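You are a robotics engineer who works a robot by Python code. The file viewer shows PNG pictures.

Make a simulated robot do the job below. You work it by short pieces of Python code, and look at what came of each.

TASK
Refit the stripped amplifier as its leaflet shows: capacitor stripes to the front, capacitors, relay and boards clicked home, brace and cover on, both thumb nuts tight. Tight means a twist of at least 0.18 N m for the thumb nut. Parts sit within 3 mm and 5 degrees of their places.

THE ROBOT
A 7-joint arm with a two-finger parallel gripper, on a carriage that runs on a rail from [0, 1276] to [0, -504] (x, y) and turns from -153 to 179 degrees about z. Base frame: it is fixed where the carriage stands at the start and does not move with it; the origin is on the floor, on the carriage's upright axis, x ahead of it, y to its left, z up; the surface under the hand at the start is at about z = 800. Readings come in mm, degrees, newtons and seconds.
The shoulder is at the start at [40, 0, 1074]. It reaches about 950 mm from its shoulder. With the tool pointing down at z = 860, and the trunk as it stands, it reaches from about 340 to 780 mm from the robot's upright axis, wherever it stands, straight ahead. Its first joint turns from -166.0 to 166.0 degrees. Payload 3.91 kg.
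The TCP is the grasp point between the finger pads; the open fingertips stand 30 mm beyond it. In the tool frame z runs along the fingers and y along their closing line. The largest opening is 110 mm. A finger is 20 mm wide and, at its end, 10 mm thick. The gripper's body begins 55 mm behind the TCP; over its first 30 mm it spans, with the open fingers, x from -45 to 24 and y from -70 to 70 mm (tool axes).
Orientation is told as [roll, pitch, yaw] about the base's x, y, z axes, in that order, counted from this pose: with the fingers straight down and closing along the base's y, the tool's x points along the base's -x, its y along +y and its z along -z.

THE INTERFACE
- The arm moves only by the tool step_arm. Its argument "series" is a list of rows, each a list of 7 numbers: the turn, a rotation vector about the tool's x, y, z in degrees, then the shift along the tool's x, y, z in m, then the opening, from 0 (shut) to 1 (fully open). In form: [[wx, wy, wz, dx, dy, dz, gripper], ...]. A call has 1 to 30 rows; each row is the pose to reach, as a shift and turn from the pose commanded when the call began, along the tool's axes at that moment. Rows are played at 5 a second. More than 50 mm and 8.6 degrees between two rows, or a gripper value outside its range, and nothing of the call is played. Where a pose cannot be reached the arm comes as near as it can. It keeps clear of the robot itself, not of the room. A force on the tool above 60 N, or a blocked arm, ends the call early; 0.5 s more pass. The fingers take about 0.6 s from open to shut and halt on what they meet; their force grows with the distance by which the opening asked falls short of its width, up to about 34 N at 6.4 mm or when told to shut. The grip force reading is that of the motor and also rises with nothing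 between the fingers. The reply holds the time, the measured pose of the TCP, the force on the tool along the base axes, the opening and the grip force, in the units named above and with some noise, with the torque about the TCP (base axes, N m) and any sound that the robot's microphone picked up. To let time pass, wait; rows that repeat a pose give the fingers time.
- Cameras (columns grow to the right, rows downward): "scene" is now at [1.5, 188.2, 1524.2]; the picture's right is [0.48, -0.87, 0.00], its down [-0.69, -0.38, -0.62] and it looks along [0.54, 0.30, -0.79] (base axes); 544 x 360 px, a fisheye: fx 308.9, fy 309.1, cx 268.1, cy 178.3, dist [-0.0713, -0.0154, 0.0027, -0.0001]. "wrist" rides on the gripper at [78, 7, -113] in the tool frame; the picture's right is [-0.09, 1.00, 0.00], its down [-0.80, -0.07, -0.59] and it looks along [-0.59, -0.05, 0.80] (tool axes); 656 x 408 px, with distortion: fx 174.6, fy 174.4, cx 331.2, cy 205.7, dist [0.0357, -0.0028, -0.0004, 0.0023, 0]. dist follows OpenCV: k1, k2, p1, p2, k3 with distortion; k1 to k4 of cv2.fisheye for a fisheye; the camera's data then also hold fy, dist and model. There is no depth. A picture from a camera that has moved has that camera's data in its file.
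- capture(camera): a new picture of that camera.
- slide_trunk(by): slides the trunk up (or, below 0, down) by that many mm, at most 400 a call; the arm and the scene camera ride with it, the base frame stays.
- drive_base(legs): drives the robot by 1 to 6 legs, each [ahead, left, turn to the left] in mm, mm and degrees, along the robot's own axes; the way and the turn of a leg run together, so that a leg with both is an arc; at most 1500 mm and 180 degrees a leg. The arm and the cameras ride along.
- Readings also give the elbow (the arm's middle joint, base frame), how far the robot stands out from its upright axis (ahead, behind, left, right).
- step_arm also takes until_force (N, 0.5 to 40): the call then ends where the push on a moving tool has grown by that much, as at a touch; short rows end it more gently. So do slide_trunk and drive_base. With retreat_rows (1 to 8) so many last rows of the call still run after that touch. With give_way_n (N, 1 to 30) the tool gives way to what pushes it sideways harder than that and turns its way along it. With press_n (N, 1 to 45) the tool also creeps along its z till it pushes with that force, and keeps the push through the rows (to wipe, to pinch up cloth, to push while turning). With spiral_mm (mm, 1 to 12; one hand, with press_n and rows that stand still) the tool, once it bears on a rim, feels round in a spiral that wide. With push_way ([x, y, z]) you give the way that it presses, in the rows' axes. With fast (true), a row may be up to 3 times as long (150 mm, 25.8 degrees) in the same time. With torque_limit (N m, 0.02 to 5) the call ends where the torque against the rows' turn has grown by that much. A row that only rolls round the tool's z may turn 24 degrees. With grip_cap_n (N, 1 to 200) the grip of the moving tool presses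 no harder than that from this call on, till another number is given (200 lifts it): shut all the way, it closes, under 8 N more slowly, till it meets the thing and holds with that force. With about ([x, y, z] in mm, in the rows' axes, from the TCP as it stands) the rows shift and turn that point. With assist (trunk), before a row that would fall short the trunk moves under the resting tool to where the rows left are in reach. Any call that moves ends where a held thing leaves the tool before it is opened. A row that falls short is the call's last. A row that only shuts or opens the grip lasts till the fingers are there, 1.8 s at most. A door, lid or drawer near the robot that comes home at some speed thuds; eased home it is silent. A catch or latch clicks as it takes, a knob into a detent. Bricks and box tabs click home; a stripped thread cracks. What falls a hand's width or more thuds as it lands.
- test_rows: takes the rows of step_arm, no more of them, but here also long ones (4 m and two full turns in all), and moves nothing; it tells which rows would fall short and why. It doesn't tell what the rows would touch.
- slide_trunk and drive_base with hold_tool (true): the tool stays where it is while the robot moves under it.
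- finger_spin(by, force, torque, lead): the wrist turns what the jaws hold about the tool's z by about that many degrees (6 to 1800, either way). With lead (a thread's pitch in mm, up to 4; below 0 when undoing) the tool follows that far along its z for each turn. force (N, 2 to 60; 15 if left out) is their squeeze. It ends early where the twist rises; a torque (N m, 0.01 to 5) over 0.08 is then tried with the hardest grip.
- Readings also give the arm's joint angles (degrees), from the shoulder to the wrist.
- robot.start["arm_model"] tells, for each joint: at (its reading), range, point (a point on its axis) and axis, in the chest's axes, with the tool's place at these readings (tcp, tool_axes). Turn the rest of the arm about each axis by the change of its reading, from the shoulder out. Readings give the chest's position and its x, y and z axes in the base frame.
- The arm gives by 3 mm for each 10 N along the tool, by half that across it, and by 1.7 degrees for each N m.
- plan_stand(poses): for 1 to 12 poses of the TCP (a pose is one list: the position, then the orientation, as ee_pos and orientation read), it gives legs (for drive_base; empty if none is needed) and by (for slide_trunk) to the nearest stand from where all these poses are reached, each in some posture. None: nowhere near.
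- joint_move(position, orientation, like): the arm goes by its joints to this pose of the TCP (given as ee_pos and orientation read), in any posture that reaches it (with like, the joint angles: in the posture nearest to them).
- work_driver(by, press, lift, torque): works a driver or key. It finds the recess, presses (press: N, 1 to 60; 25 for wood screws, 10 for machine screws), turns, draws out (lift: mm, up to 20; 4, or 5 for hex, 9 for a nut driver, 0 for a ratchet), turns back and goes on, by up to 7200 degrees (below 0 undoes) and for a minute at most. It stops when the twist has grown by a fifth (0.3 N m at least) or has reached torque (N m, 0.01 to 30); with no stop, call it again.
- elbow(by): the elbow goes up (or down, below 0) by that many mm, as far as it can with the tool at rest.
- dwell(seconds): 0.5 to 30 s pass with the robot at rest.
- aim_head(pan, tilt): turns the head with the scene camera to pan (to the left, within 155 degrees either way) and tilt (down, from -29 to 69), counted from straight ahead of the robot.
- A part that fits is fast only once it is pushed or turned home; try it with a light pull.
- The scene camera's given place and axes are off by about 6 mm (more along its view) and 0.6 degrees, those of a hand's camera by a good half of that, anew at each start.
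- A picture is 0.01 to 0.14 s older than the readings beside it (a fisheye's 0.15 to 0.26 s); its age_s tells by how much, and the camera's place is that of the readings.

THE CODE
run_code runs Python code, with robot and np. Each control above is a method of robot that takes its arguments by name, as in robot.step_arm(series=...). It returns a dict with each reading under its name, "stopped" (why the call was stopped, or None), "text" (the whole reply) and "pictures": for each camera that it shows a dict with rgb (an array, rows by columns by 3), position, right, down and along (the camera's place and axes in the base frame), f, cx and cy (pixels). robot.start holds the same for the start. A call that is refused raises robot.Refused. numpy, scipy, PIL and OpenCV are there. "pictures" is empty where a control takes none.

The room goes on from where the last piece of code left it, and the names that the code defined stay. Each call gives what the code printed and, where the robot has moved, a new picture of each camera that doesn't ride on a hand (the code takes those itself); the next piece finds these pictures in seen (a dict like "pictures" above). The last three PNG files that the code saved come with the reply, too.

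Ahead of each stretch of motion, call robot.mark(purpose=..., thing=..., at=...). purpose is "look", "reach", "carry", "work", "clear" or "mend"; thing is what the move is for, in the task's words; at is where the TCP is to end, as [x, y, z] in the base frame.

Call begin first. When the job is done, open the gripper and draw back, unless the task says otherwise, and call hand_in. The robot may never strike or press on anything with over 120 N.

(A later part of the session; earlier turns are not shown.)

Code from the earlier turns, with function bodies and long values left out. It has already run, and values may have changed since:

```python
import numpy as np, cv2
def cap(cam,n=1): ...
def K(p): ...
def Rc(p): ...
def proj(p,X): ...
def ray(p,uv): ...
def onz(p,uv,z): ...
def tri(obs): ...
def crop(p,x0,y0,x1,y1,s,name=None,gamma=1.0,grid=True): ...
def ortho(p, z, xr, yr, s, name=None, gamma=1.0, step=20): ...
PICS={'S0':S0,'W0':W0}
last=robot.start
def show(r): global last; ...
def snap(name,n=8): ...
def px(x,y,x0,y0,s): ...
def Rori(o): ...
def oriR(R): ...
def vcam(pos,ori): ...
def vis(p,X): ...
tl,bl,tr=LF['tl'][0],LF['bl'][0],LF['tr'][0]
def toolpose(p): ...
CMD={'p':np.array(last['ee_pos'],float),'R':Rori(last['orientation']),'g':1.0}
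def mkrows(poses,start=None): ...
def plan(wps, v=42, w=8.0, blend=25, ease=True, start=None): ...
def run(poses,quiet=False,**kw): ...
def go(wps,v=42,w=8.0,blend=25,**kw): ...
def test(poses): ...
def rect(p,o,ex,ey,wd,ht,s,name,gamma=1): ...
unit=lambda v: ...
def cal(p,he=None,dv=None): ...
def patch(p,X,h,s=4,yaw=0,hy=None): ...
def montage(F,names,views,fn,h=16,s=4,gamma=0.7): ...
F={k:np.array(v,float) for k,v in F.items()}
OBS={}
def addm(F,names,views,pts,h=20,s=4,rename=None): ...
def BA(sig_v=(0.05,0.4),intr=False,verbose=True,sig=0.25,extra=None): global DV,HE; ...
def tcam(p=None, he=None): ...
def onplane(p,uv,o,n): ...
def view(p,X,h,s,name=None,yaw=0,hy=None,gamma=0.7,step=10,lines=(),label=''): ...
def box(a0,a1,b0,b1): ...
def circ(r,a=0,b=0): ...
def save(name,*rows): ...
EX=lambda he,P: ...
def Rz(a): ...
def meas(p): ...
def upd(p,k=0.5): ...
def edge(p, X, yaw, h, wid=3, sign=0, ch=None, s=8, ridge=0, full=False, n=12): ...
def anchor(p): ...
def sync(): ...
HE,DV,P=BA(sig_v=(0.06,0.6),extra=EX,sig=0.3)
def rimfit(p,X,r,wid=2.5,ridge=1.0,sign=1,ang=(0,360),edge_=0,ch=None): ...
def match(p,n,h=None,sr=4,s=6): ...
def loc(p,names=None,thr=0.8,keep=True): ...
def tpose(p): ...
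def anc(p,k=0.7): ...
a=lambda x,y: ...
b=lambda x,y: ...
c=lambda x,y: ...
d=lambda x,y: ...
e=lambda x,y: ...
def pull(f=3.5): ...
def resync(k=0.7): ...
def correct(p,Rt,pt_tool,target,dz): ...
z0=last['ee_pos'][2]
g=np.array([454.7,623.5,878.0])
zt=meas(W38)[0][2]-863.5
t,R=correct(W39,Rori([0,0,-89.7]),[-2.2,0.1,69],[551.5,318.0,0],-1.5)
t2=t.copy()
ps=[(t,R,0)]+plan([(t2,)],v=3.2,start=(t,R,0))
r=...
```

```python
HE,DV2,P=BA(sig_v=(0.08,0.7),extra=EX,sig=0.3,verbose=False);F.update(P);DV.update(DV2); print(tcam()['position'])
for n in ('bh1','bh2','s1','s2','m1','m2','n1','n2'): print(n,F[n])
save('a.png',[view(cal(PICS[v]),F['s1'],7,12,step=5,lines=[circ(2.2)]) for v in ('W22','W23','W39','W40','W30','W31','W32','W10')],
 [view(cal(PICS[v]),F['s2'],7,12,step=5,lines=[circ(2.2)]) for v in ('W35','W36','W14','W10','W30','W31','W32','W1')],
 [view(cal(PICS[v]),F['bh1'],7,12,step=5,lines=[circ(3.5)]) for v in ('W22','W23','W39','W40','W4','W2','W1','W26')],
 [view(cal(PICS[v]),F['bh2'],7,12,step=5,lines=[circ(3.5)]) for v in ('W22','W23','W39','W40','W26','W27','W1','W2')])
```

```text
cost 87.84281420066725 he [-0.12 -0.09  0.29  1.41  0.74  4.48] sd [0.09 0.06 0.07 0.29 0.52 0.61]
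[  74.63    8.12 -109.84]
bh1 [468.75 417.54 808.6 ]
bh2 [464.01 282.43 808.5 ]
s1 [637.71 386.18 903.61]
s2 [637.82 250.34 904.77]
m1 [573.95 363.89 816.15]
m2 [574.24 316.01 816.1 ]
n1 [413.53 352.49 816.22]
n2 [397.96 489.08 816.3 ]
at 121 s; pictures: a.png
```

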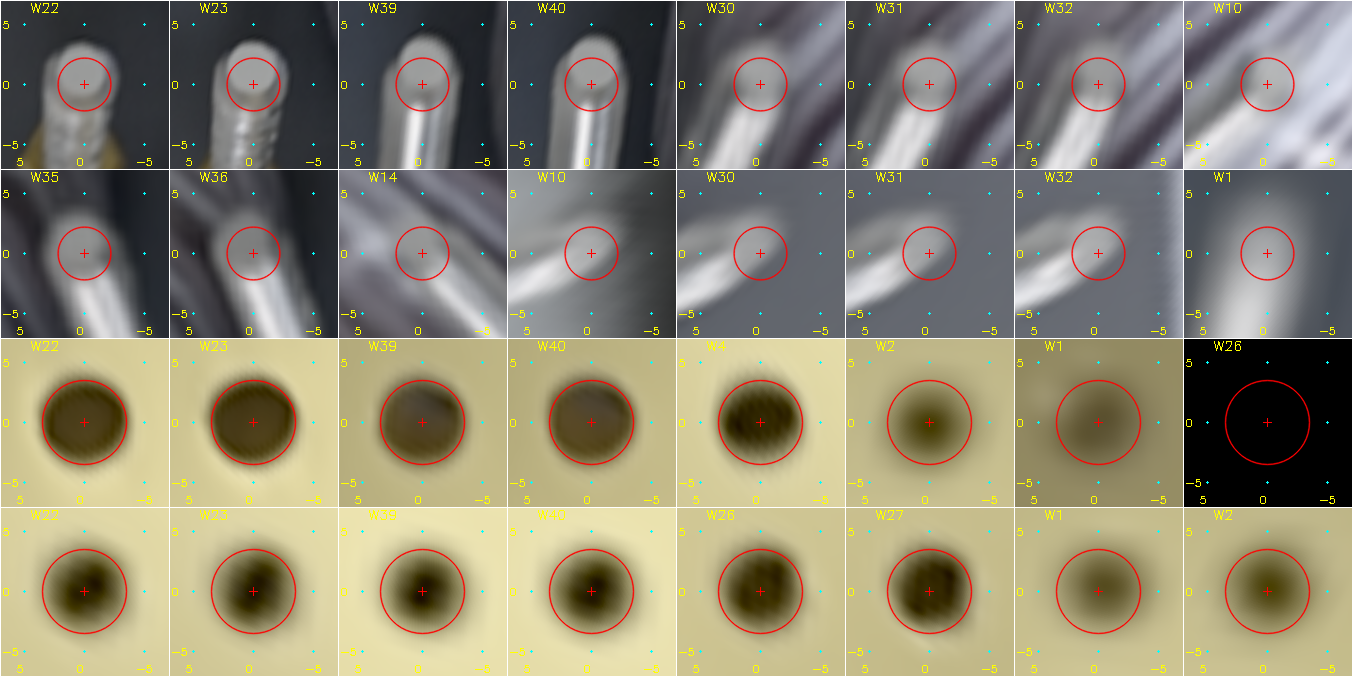

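```python
def addp(n,v,X,da,db): OBS[(n,v)]=proj(cal(PICS[v]),np.array(X)+[da,db,0])[0]
X=F['s1'].copy()
for v,(da,db) in {'W22':(1.15,0.0),'W23':(1.3,0.0),'W39':(1.6,-0.3),'W40':(1.6,-0.3),'W30':(1.0,-0.35),'W31':(1.0,-0.3),'W32':(1.1,-0.3),'W10':(0.8,-0.9)}.items(): addp('s1',v,X,da,db)
X=F['s2'].copy()
for v,(da,db) in {'W35':(0.7,0.6),'W36':(0.6,0.7),'W14':(0.6,0.8),'W30':(1.1,-0.5),'W31':(1.1,-0.4),'W32':(1.1,-0.7)}.items(): addp('s2',v,X,da,db)
for n in ('s1','s2'):
    X,er=tri([(cal(PICS[v]),OBS[(m,v)]) for m,v in OBS if m==n]); F[n]=X; print(n,X,np.abs(er).max())
print(F['s1']-F['s2'],np.linalg.norm(F['bh1']-F['bh2']))
p0=CMD['p'].copy()
robot.mark(purpose='clear',thing='yellow board',at=[p0[0],p0[1],915])
run([(p0-[-0.5,0,1.5],CMD['R'],0.14)]); resync(); p0=CMD['p'].copy()
g=(F['bh1']+F['bh2'])/2; d=F['bh2']-F['bh1']; yb=np.degrees(np.arctan2(d[1],d[0])); print(g,yb)
robot.mark(purpose='reach',thing='brace',at=[g[0],g[1],831])
r=go([([p0[0],p0[1],925],None,0.16),([g[0],g[1],915],[0,0,yb],0.34),([g[0],g[1],856],)],v=32,blend=[20,28])
snap('W41');upd(W41,0.0);loc(W41,names=['m1','m2','p1','p2','p3','p4','sp1','sp2','sp3','bh1','bh2','n1','n2'])
print(tpose(W41)[0],oriR(tpose(W41)[1]))
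crop(W41,0,0,656,408,2,'b.png',gamma=0.7)
```

```text
s1 [638.39 386.07 904.43] 0.9
s2 [638.3  250.74 905.17] 1.3
[  0.08 135.33  -0.74] 135.19015881055375
t: 121.5 | ee_pos: [550.4, 321.1, 882.7] | orientation: [-0.1, 0.2, -89.6] | ft_force: [-0.5, 0.5, 0.1] | torque: [0.01, -0.01, 0.02] | opening: 15.5 | gripper_force: 0.1 | joint angles: [-2.1, 45.4, -30.2, 97.8, 30.4, 45.4, 47.0]
    {"joints allow a turn about the tool's z of": [150.0, -290.0]}
[466.38 349.98 808.55] -92.01210964899866
t: 123.6 | ee_pos: [467.1, 351.1, 858.0] | orientation: [-0.3, -0.2, -92.0] | ft_force: [0.3, 0.2, -0.7] | torque: [0.01, 0.02, -0.01] | opening: 36.1 | gripper_force: 0.0 | joint angles: [-3.7, 39.1, -28.2, 116.4, 33.0, 32.6, 44.3]
    {"joints allow a turn about the tool's z of": [150.0, -300.0]}
cmd [466.38 349.98 856.  ] ee-cmd [0.72 1.12 2.  ] cam-cmd [1.07 1.71 0.6 ] rot [-0.12  0.26  0.05]
loc W41 [-0.07  0.03  0.01 -0.26 -0.84 -0.2 ] {'p1': 0.3, 'p3': 0.1, 'sp2': 0.1, 'bh1': 0.0, 'bh2': 0.6, 'n1': 0.2}
[467.15 350.73 856.48] [ -0.25  -0.12 -91.91]
at 124 s; pictures: scene, b.png
```

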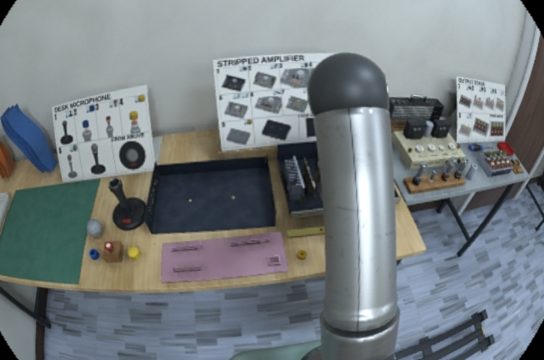

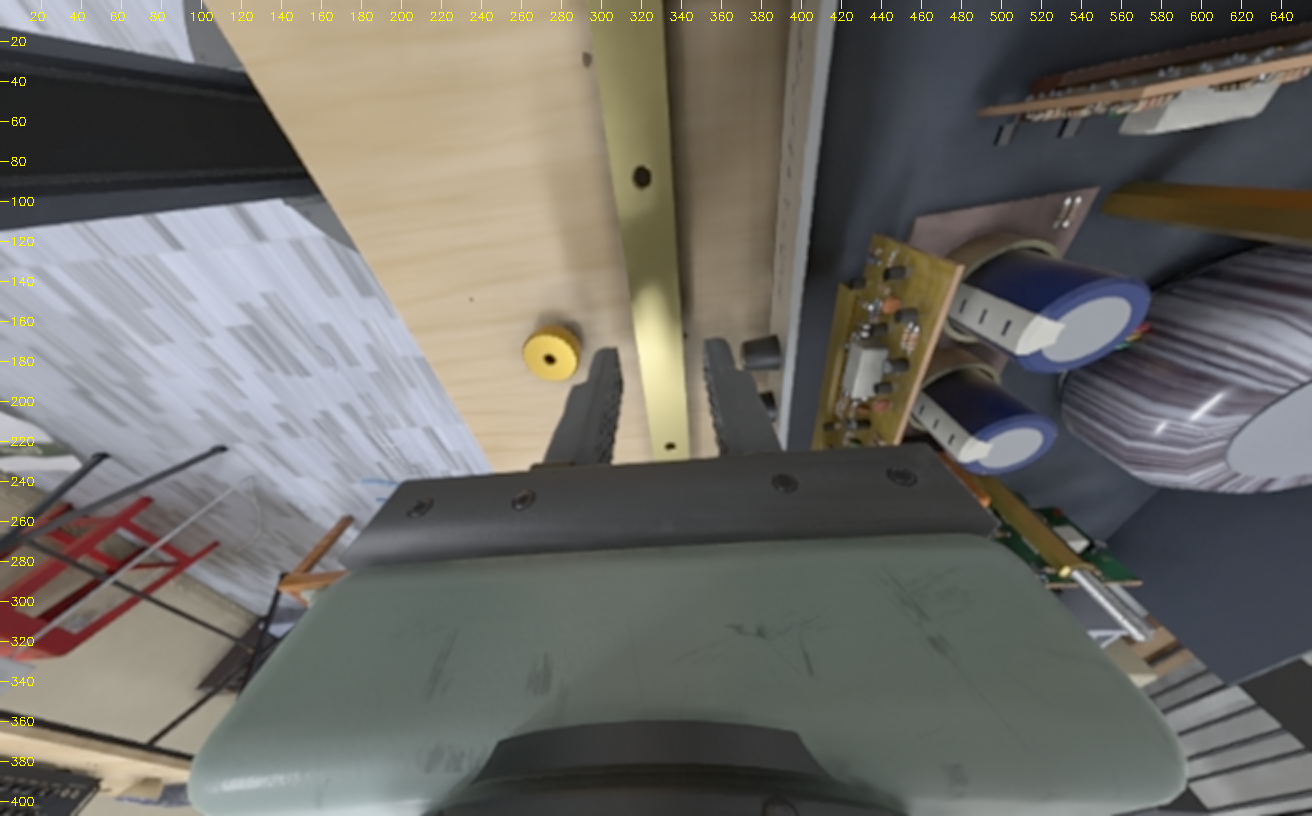

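```python
t,R=correct(W41,Rori([0,0,yb]),[0,0.5,26],g,-5)
t2=t.copy(); t2[2]=CMD['p'][2]-(tpose(W41)[0][2]-830.6)
ps=[(t,R,0.32)]+plan([(t2,)],v=5,start=(t,R,0.32))
r=run(ps,until_force=5)
r=run([(CMD['p'],CMD['R'],0.0)])
snap('W42');upd(W42,0.0);loc(W42,names=['m1','m2','p1','p2','p3','p4','sp1','sp2','sp3','n1','n2'])
tp,tR=tpose(W42);print(tp,oriR(tR)); zb=tp[2]-808.5
o=rimfit(tcam(W42),[67.6,0.5,zb],3.5,edge_=1,wid=2); print(zb,o)
print(edge(tcam(W42),[62,11.5,zb],0,40),edge(tcam(W42),[62,-10.5,zb],0,40))
crop(W42,0,0,656,408,2,'b.png',gamma=0.7)
```

```text
correction [-1.27 -0.73 -5.  ]
t: 125.3 | ee_pos: [464.9, 350.2, 831.5] | orientation: [0.2, -0.1, -91.8] | ft_force: [0.7, -0.8, 0.0] | torque: [-0.02, 0.02, 0.01] | opening: 36.1 | gripper_force: 0.1 | joint angles: [-1.2, 41.8, -25.1, 116.6, 35.5, 28.8, 41.8]
    {"joints allow a turn about the tool's z of": [160.0, -300.0]}
t: 125.9 | ee_pos: [464.9, 349.9, 831.4] | orientation: [0.2, 0.3, -92.0] | ft_force: [0.9, -0.1, -0.3] | torque: [0.14, 0.02, -0.01] | opening: 21.5 | gripper_force: 33.8 | joint angles: [-0.7, 41.7, -24.8, 116.6, 35.7, 29.0, 41.4]
    {'mean force': [0.18, 0.35, -0.01], "joints allow a turn about the tool's z of": [160.0, -300.0]}
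cmd [465.11 349.25 830.12] ee-cmd [-0.21  0.65  1.28] cam-cmd [0.95 1.34 0.66] rot [ 0.07 -0.    0.11]
loc W42 [-0.03  0.04  0.04 -0.12 -1.06 -0.89] {'p1': 0.3, 'p3': 0.1, 'sp2': 0.1, 'n1': 0.2}
[465.91 349.47 829.93] [  0.26   0.03 -91.97]
21.434425111257383 [0.19 0.28 3.53 0.1 ]
[0.48 0.08 0.02] [ 0.47 -0.16  0.08]
at 126 s; pictures: scene, b.png
```

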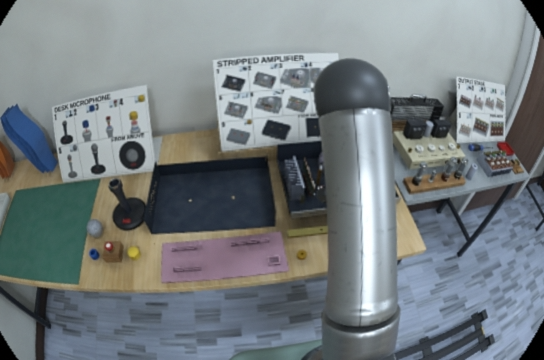

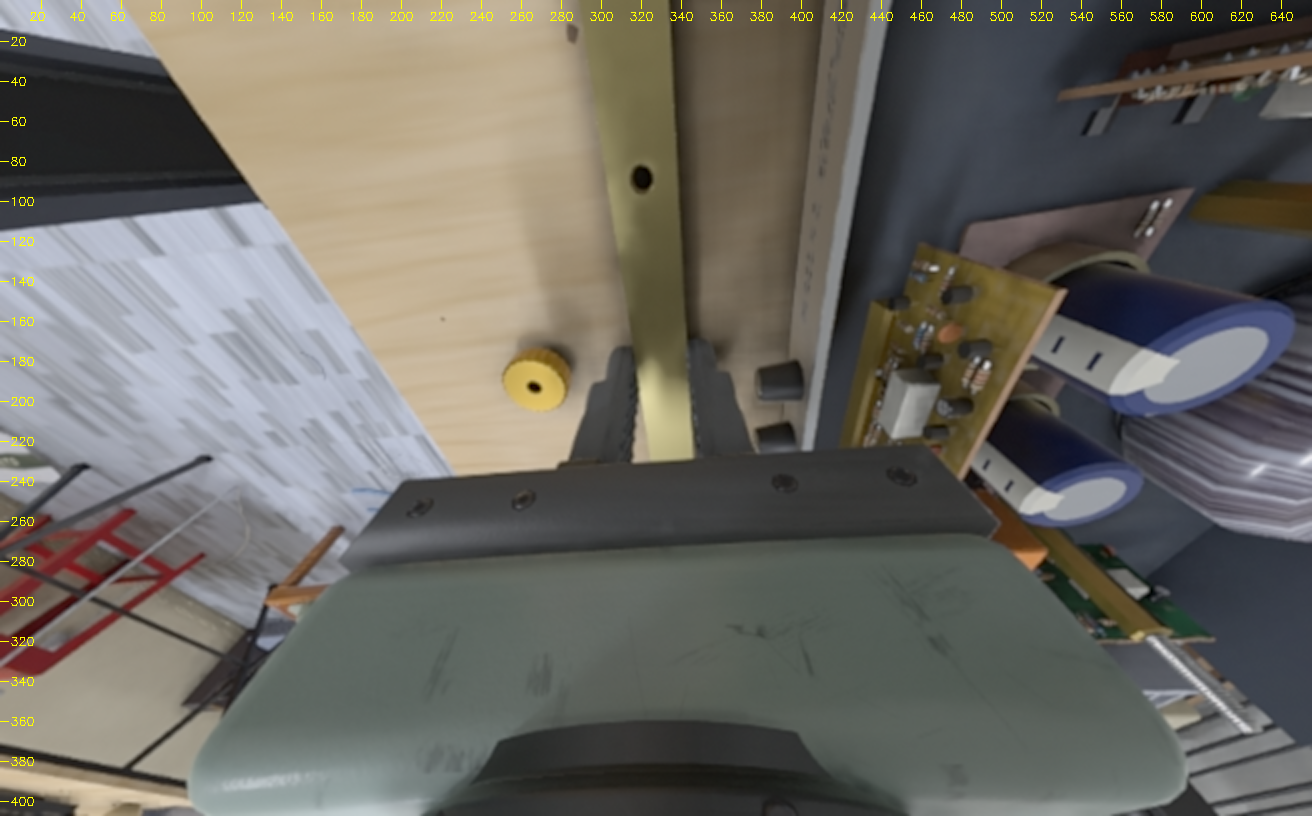

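```python
upd(W42,0.6)
R=Rori([0,0,-89.7]); t=np.array([638.6,318.4,0])-R@[0.2,0.85,30]; t[2]=940
robot.mark(purpose='carry',thing='brace',at=[t[0],t[1],908])
p0=CMD['p'].copy()
r=go([([p0[0],p0[1],958],),([t[0],t[1],958],R),(t,R)],v=28,w=7,blend=[35,9])
snap('W43');upd(W43,0.0);loc(W43,names=['m1','m2','p1','p2','p3','p4','sp1','sp2','sp3','n1','n2'])
tp,tR=tpose(W43);print(tp,oriR(tR))
o=rimfit(tcam(W43),[67.6,0.5,zb],3.5,edge_=1,wid=2); print(o)
print(edge(tcam(W43),[62,11.5,zb],0,40),edge(tcam(W43),[62,-10.5,zb],0,40))
print('hole1',tp+tR@[67.8,0.8,30],'hole2',tp+tR@[-67.4,0.9,30])
crop(W43,0,0,656,408,2,'b.png',gamma=0.7)
save('a.png',[view(tcam(q),[67.8,0.8,zb],12,20,step=5,yaw=180,lines=[circ(3.5)]) for q in (W42,W43)]+[view(cal(W43),F['s1'],12,20,step=5,lines=[circ(2.35)])])
```

```text
cmd [465.11 349.25 830.12] ee-cmd [-0.21  0.65  1.28] cam-cmd [0.95 1.34 0.66] rot [ 0.07 -0.    0.11]
t: 129.2 | ee_pos: [639.3, 318.1, 939.3] | orientation: [-0.1, -0.1, -89.8] | ft_force: [0.1, 0.6, -2.0] | torque: [-0.02, -0.02, -0.03] | opening: 21.5 | gripper_force: 34.0 | joint angles: [-1.5, 51.1, -32.1, 75.5, 28.1, 61.4, 55.4]
    {"joints allow a turn about the tool's z of": [130.0, -270.0]}
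cmd [637.75 318.2  940.  ] ee-cmd [ 1.55 -0.1  -0.7 ] cam-cmd [ 3.47 -1.39 -0.68] rot [-0.02  0.06 -0.14]
loc W43 [ 0.04  0.04  0.01 -1.74  0.67  0.36] {'p1': 0.9, 'p2': 0.5, 'sp2': 0.1, 'n1': 0.1}
[639.42 317.55 939.63] [ -0.07   0.1  -89.86]
[0.07 0.21 3.66 0.06]
[0.42 0.22 0.08] [0.35 0.11 0.09]
hole1 [640.01 385.41 909.76] hole2 [640.45 250.21 909.51]
at 129 s; pictures: scene, b.png, a.png
```

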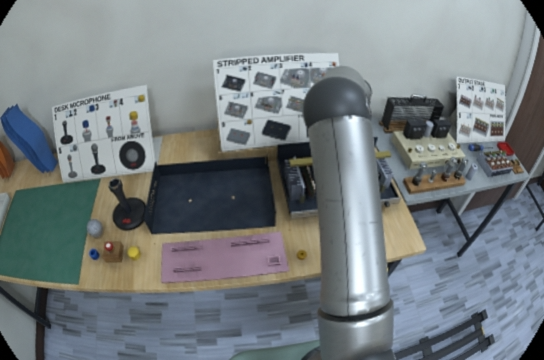

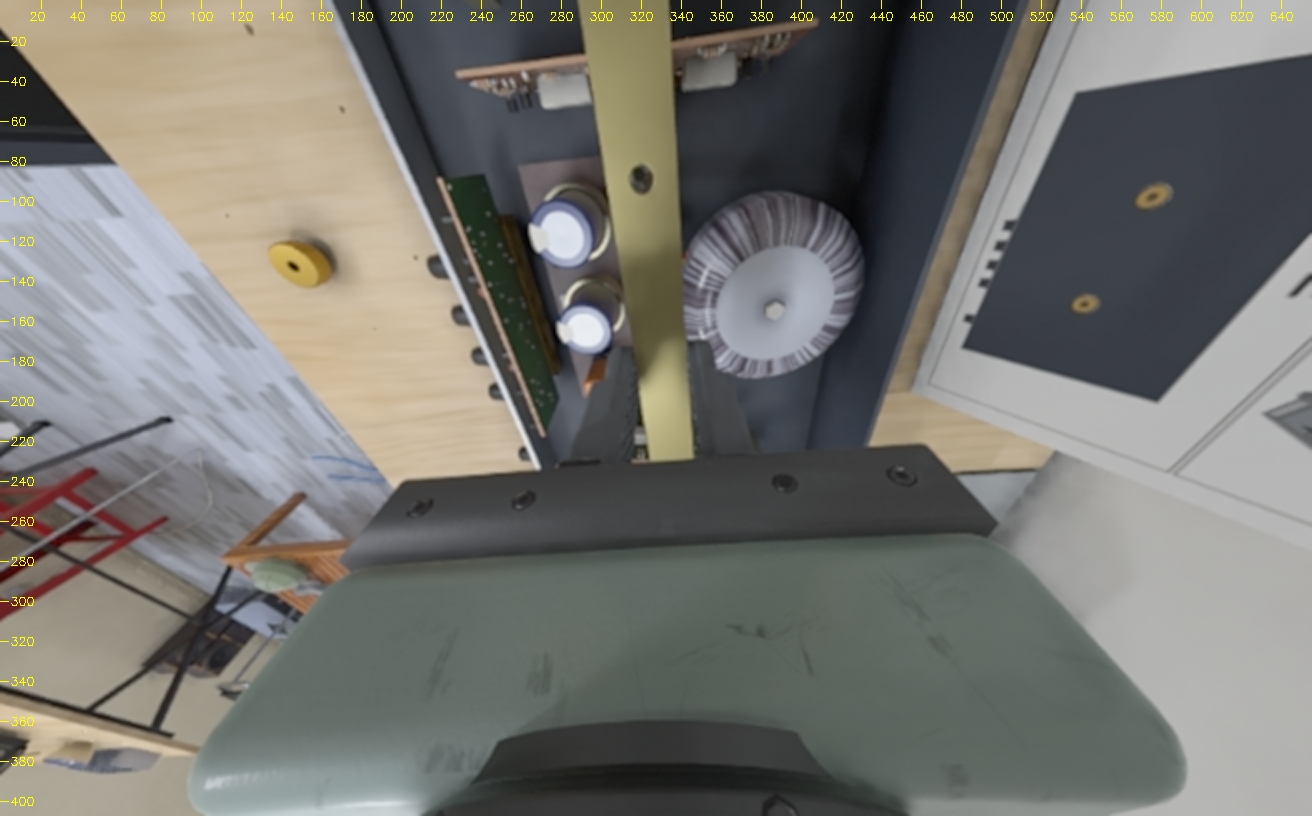

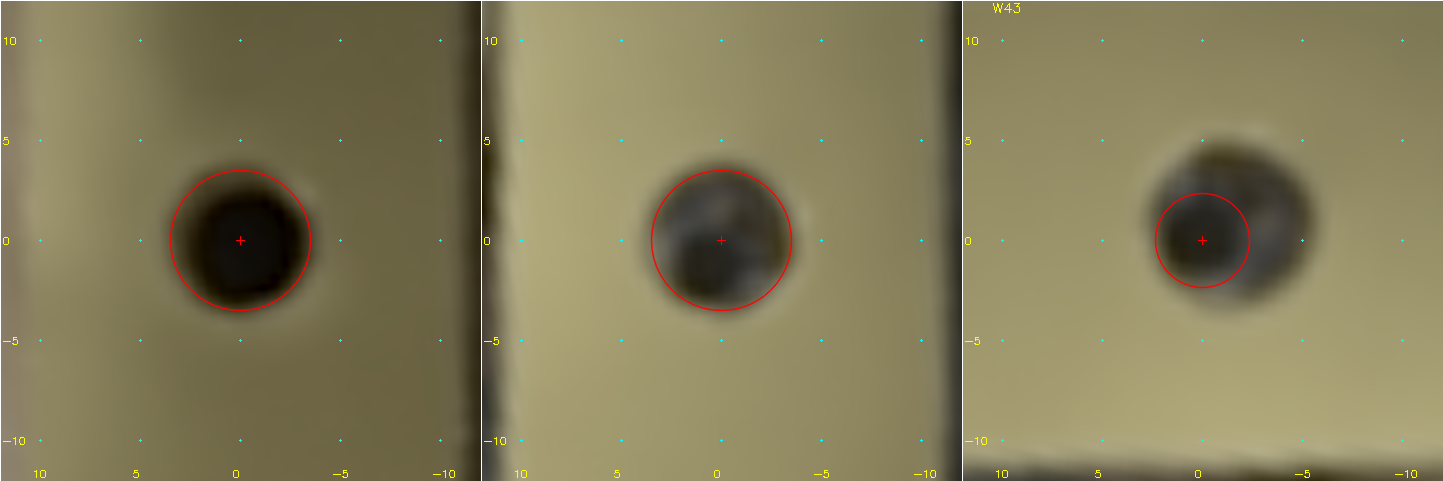

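```python
t,R=correct(W43,Rori([0,0,-89.75]),[0.2,0.8,30],[638.65,318.4,0],-2.5)
r=run([(t,R,0)])
NM=['m1','m2','p1','p2','p3','p4','sp1','sp2','sp3','n1','n2']
snap('W44');loc(W44,names=NM)
tp,tR=tpose(W44);print(tp,oriR(tR))
print('hole1',tp+tR@[67.8,0.8,30],'hole2',tp+tR@[-67.4,0.8,30])
save('a.png',[view(tcam(q),[67.8,0.8,zb],12,20,step=5,yaw=180,lines=[circ(3.5)]) for q in (W43,W44)]+[view(cal(W44),F['s1'],12,20,step=5,lines=[circ(2.35)])])
```

```text
correction [-1.57  0.64 -2.5 ]
t: 129.9 | ee_pos: [637.1, 317.0, 936.4] | orientation: [-0.2, 0.0, -89.8] | ft_force: [-0.6, -0.1, -2.0] | torque: [0.0, 0.02, 0.04] | opening: 21.5 | gripper_force: 34.0 | joint angles: [-1.7, 51.0, -32.0, 76.3, 28.1, 60.8, 55.3]
    {"joints allow a turn about the tool's z of": [130.0, -270.0]}
loc W44 [-0.01 -0.08 -0.04 -0.05  0.36  0.42] {'p1': 0.8, 'p2': 1.7, 'sp2': 0.3, 'n1': 0.5}
[637.76 318.62 937.31] [ -0.06  -0.06 -89.82]
hole1 [638.32 386.39 907.23] hole2 [638.74 251.19 907.38]
at 130 s; pictures: scene, a.png
```

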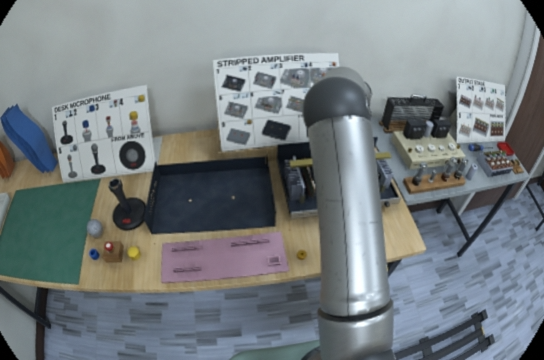

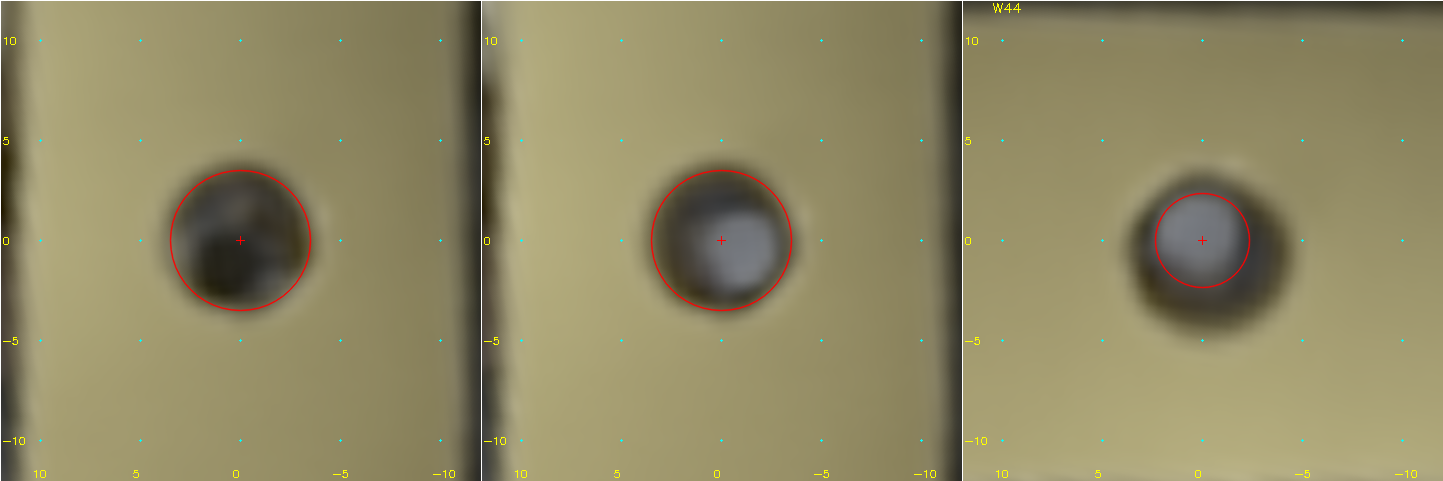

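```python
t=CMD['p']+[0.4,0,-2]; R=CMD['R']; t2=t.copy(); t2[2]=904
ps=[(t,R,0)]+plan([(t2,)],v=4,start=(t,R,0))
r=run(ps,until_force=8)
snap('W45');loc(W45,names=NM)
tp,tR=tpose(W45);print(tp,oriR(tR))
crop(W45,0,0,656,408,2,'b.png',gamma=0.7)
print(edge(tcam(W45),[62,11.5,zb],0,40),edge(tcam(W45),[62,-10.5,zb],0,40))
```

```text
t: 132.7 | ee_pos: [638.2, 318.4, 909.4] | orientation: [-0.1, 0.1, -89.9] | ft_force: [1.3, 0.1, -0.2] | torque: [0.1, -0.02, -0.03] | opening: 21.5 | gripper_force: 33.2 | joint angles: [-1.1, 53.1, -30.9, 76.8, 29.0, 58.1, 54.8]
    {'stopped': "stopped in row 11: the force on the tool changed by as much as was asked; the commanded pose now lies on the row's line, as far along as the tool got", "joints allow a turn about the tool's z of": [130.0, -270.0], 'stopped in row 11': "the force on the tool changed by as much as was asked; the commanded pose now lies on the row's line, as far along as the tool got"}
STOPPED stopped in row 11: the force on the tool changed by as much as was asked; the commanded pose now lies on the row's line, as far along as the tool got
loc W45 [-0.   -0.06 -0.01 -0.14  0.5   0.77] {'p1': 0.7, 'p2': 1.3, 'sp2': 0.2, 'n1': 0.2}
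[637.67 318.78 909.14] [ -0.03   0.1  -89.94]
[ 0.49 -0.08  0.04] [ 0.23 -0.07  0.06]
at 133 s; pictures: scene, b.png
```

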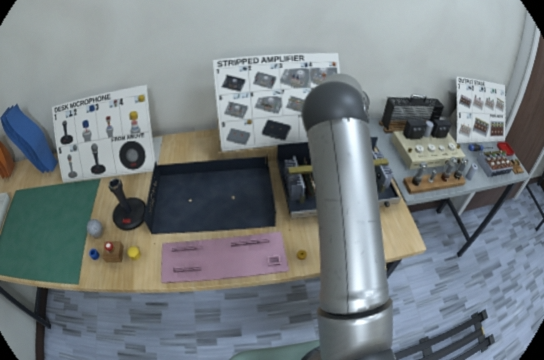

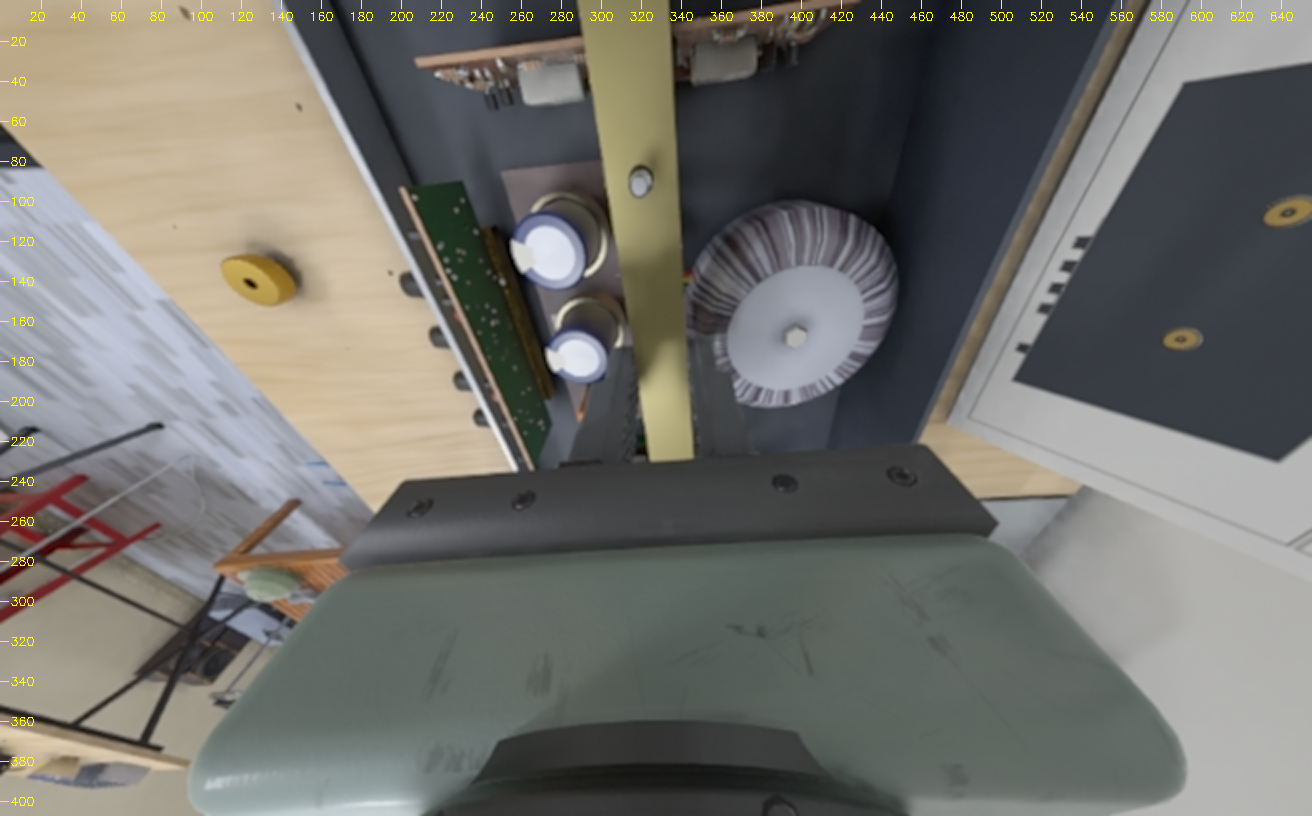

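```python
save('a.png',[crop(W8,0,0,656,408,2,gamma=0.55)])
save('b.png',[crop(W12,0,0,656,408,2,gamma=0.55)])
save('c.png',[crop(W13,0,0,656,408,2,gamma=0.55)])
```

```text
at 133 s; pictures: a.png, b.png, c.png
```

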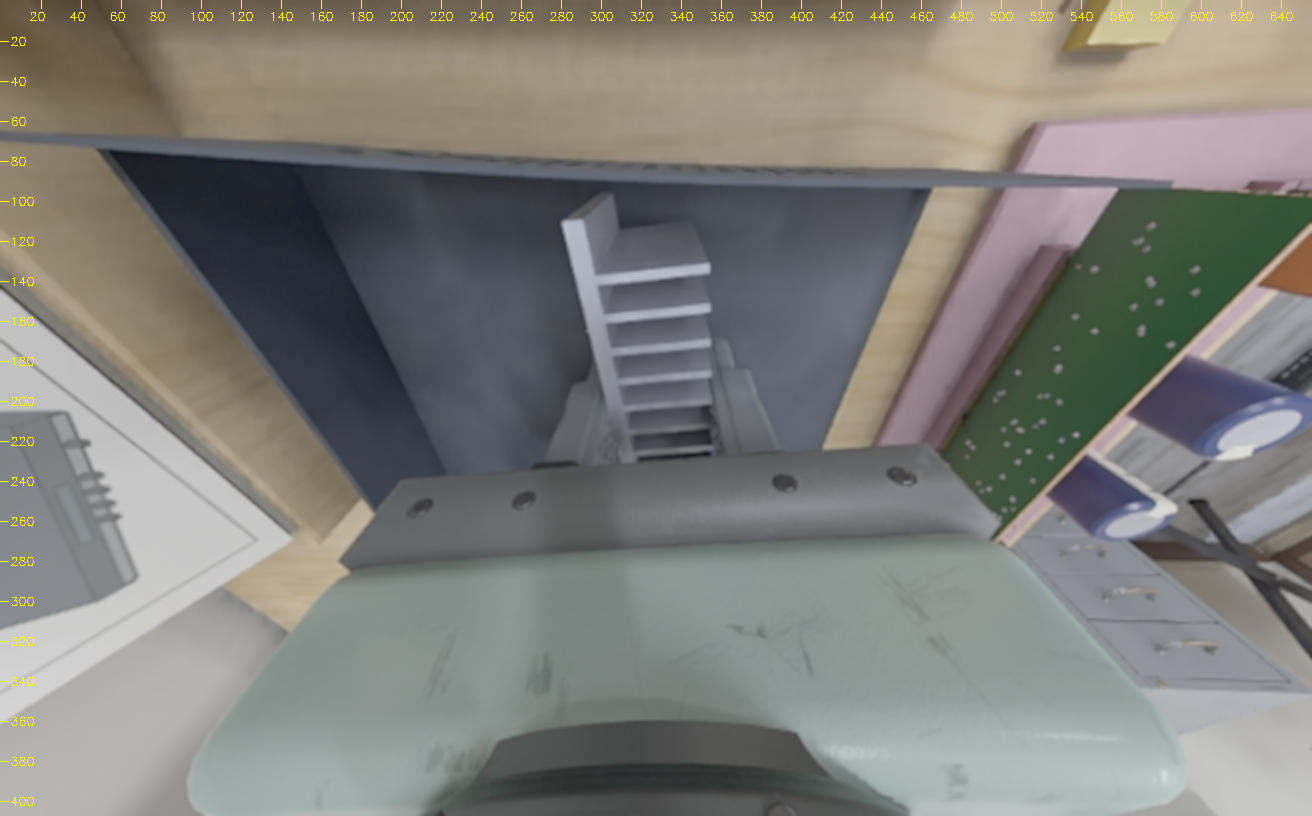

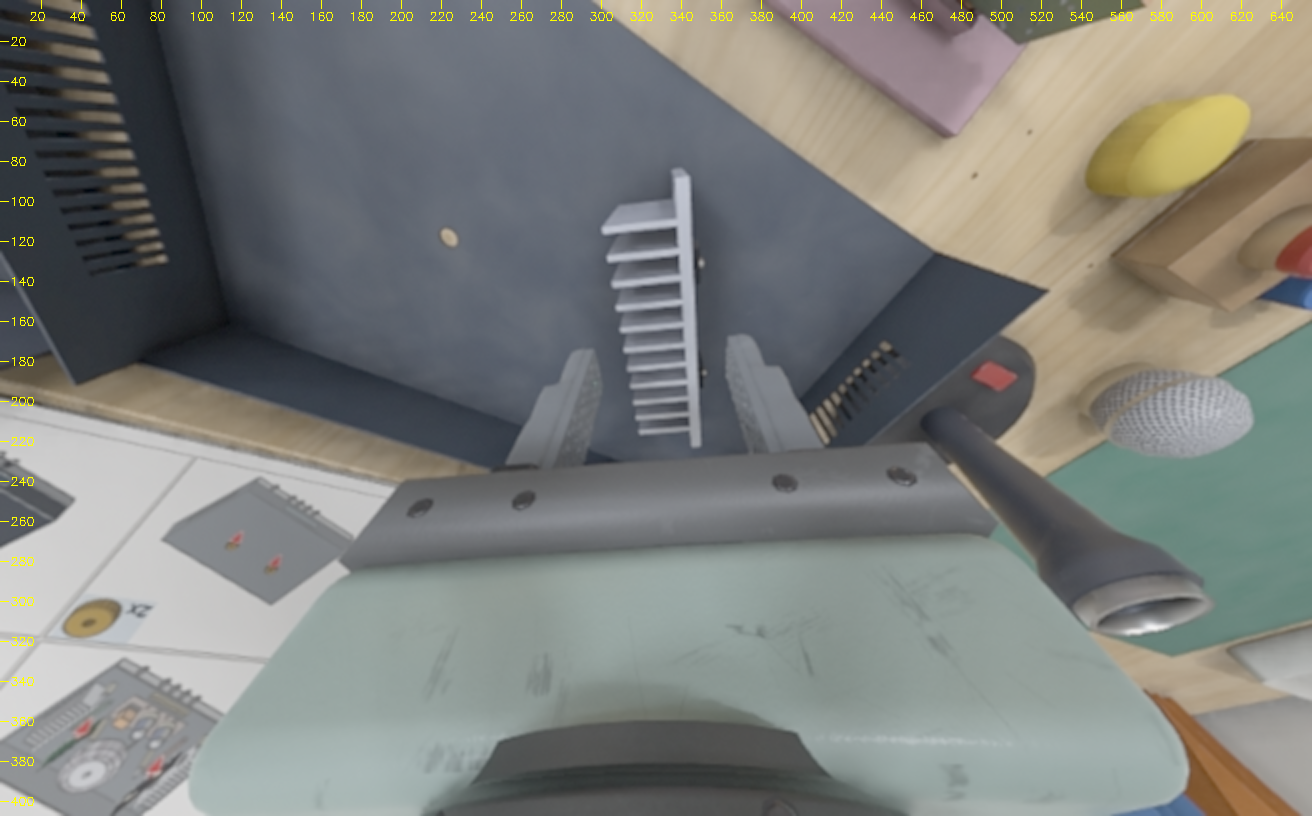

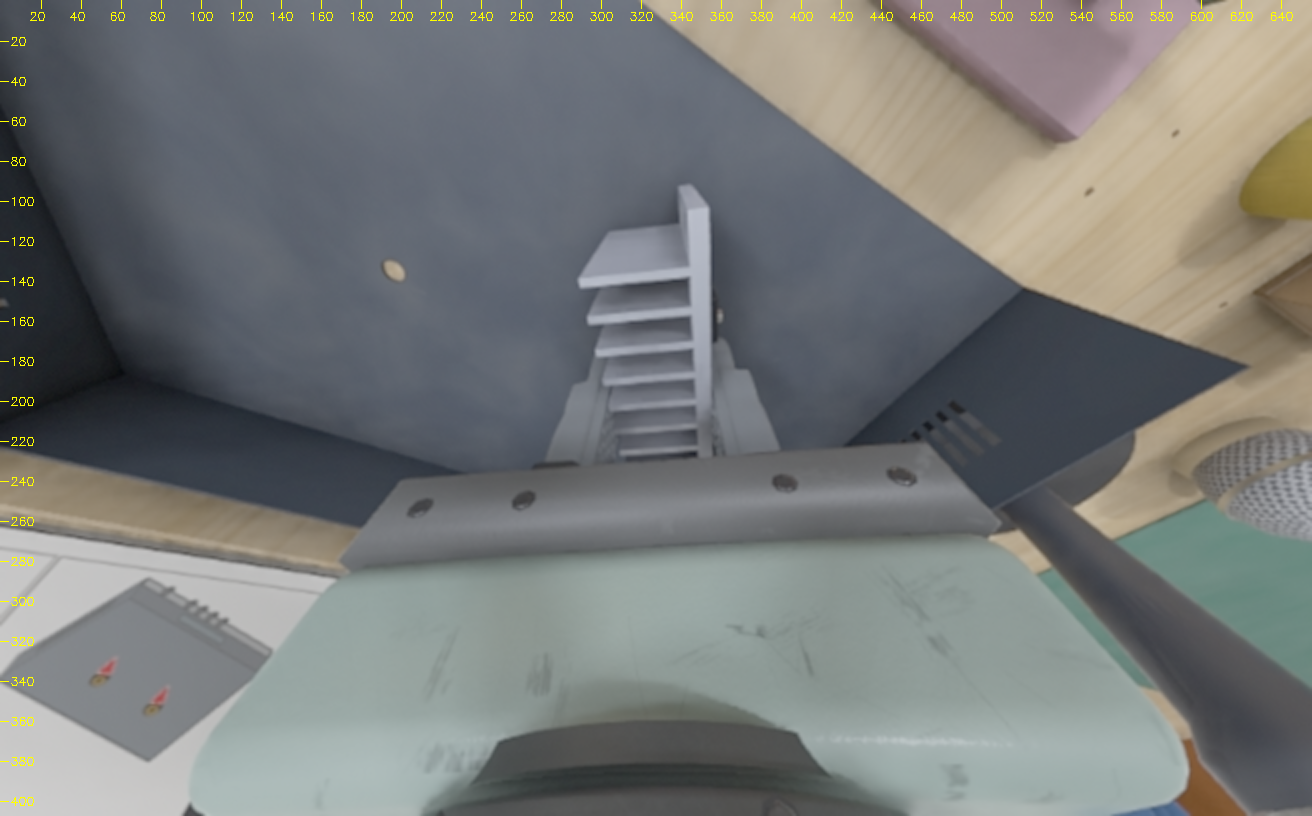

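```python
f2=lambda q,x,y:(cal(q),px(x,y,0,0,2))
f4=lambda q,x,y,x0=160,y0=30:(cal(q),px(x,y,x0,y0,4))
CV={}
for n,o in {
 'top_near_right':[f2(W5,1030,405),f4(W7,1059,195),f2(W8,1172,185),f2(W3,744,229),f2(W16,1236,543),f4(W24,1050,678,200)],
 'top_far_right':[f4(W7,143,357),f2(W12,77,384),f2(W3,479,316)],
 'lip_right':[f4(W7,197,354),f2(W12,136,363),f2(W8,103,150)],
 'top_near_left':[f2(W12,1049,290),f2(W13,1250,366),f2(W20,1252,410),f2(W2,1171,266)],
 'top_far_left':[f2(W5,80,575),f2(W4,205,468),f2(W20,1104,624),f2(W2,1015,469)],
 'lip_left':[f2(W5,135,530),f2(W4,241,446)],
 'bot_near_left':[f2(W12,934,253),f2(W13,1023,287),f2(W20,1086,341),f2(W2,1088,252)],
 'bot_near_right':[f2(W5,907,324),f2(W8,931,189),f2(W4,849,278),f4(W24,908,541,200)],
 'bot_far_right':[f2(W12,228,323),f2(W13,124,373),f2(W8,298,166)],
 'bot_far_left':[f2(W5,229,470),f2(W4,298,406)],
 'hole_r':[f2(W12,449,237),f2(W13,394,270),f2(W5,588,329),f2(W4,602,281),f4(W37,1341,331,160,20),f2(W16,1091,291)],
 'hole_l':[f4(W28,1284,486,160,20),f4(W29,1367,526,160,20)],
 'mic_top':[f2(W12,1143,605),f2(W2,1310,395)],
 'leaf_bl':[f2(W4,219,106),f4(W7,316,746),f2(W8,291,539)],
 'back_top_left':[f2(W3,428,286),f2(W7,296,159)],
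 }.items():
    X,er=tri(o); CV[n]=X; print(n,X,np.abs(er).max())
print(onz(*f4(W28,1284,486,160,20),802),onz(*f4(W29,1367,526,160,20),802))
ortho(cal(W7),822,(490,790),(440,600),4,'a.png',gamma=0.55,step=10)
save('b.png',[view(cal(q),[521,490,838],25,8,step=5,gamma=0.55) for q in (W4,W5,W7)],[view(cal(q),[521,490,838],25,8,step=5,gamma=0.55) for q in (W3,W18,W19)])
save('c.png',[rect(cal(W7),tl+unit(bl-tl)*200+unit(tr-tl)*130,unit(tr-tl),unit(bl-tl),150,110,10,None,0.5)])
```

```text
top_near_right [526.41 555.57 903.94] 159.1
top_far_right [744.82 534.57 871.35] 1.8
lip_right [744.26 537.57 851.39] 1.8
top_near_left [518.43 908.76 873.07] 3.2
top_far_left [756.06 903.7  871.76] 1.7
lip_left [757.83 906.24 847.16] 1.7
bot_near_left [520.11 909.53 800.95] 1.6
bot_near_right [506.57 545.37 803.56] 5.8
bot_far_right [737.96 541.2  806.74] 2.2
bot_far_left [756.91 906.51 798.28] 0.2
hole_r [629.37 654.17 801.37] 1.0
hole_l [632.26 791.23 803.8 ] 0.1
mic_top [591.44 957.35 956.76] 1.4
leaf_bl [773.52 675.35 866.72] 0.7
back_top_left [757.18 497.6  883.65] 0.5
[[633.72 790.64 802.  ]] [[633.86 790.32 802.  ]]
at 133 s; pictures: a.png, b.png, c.png
```

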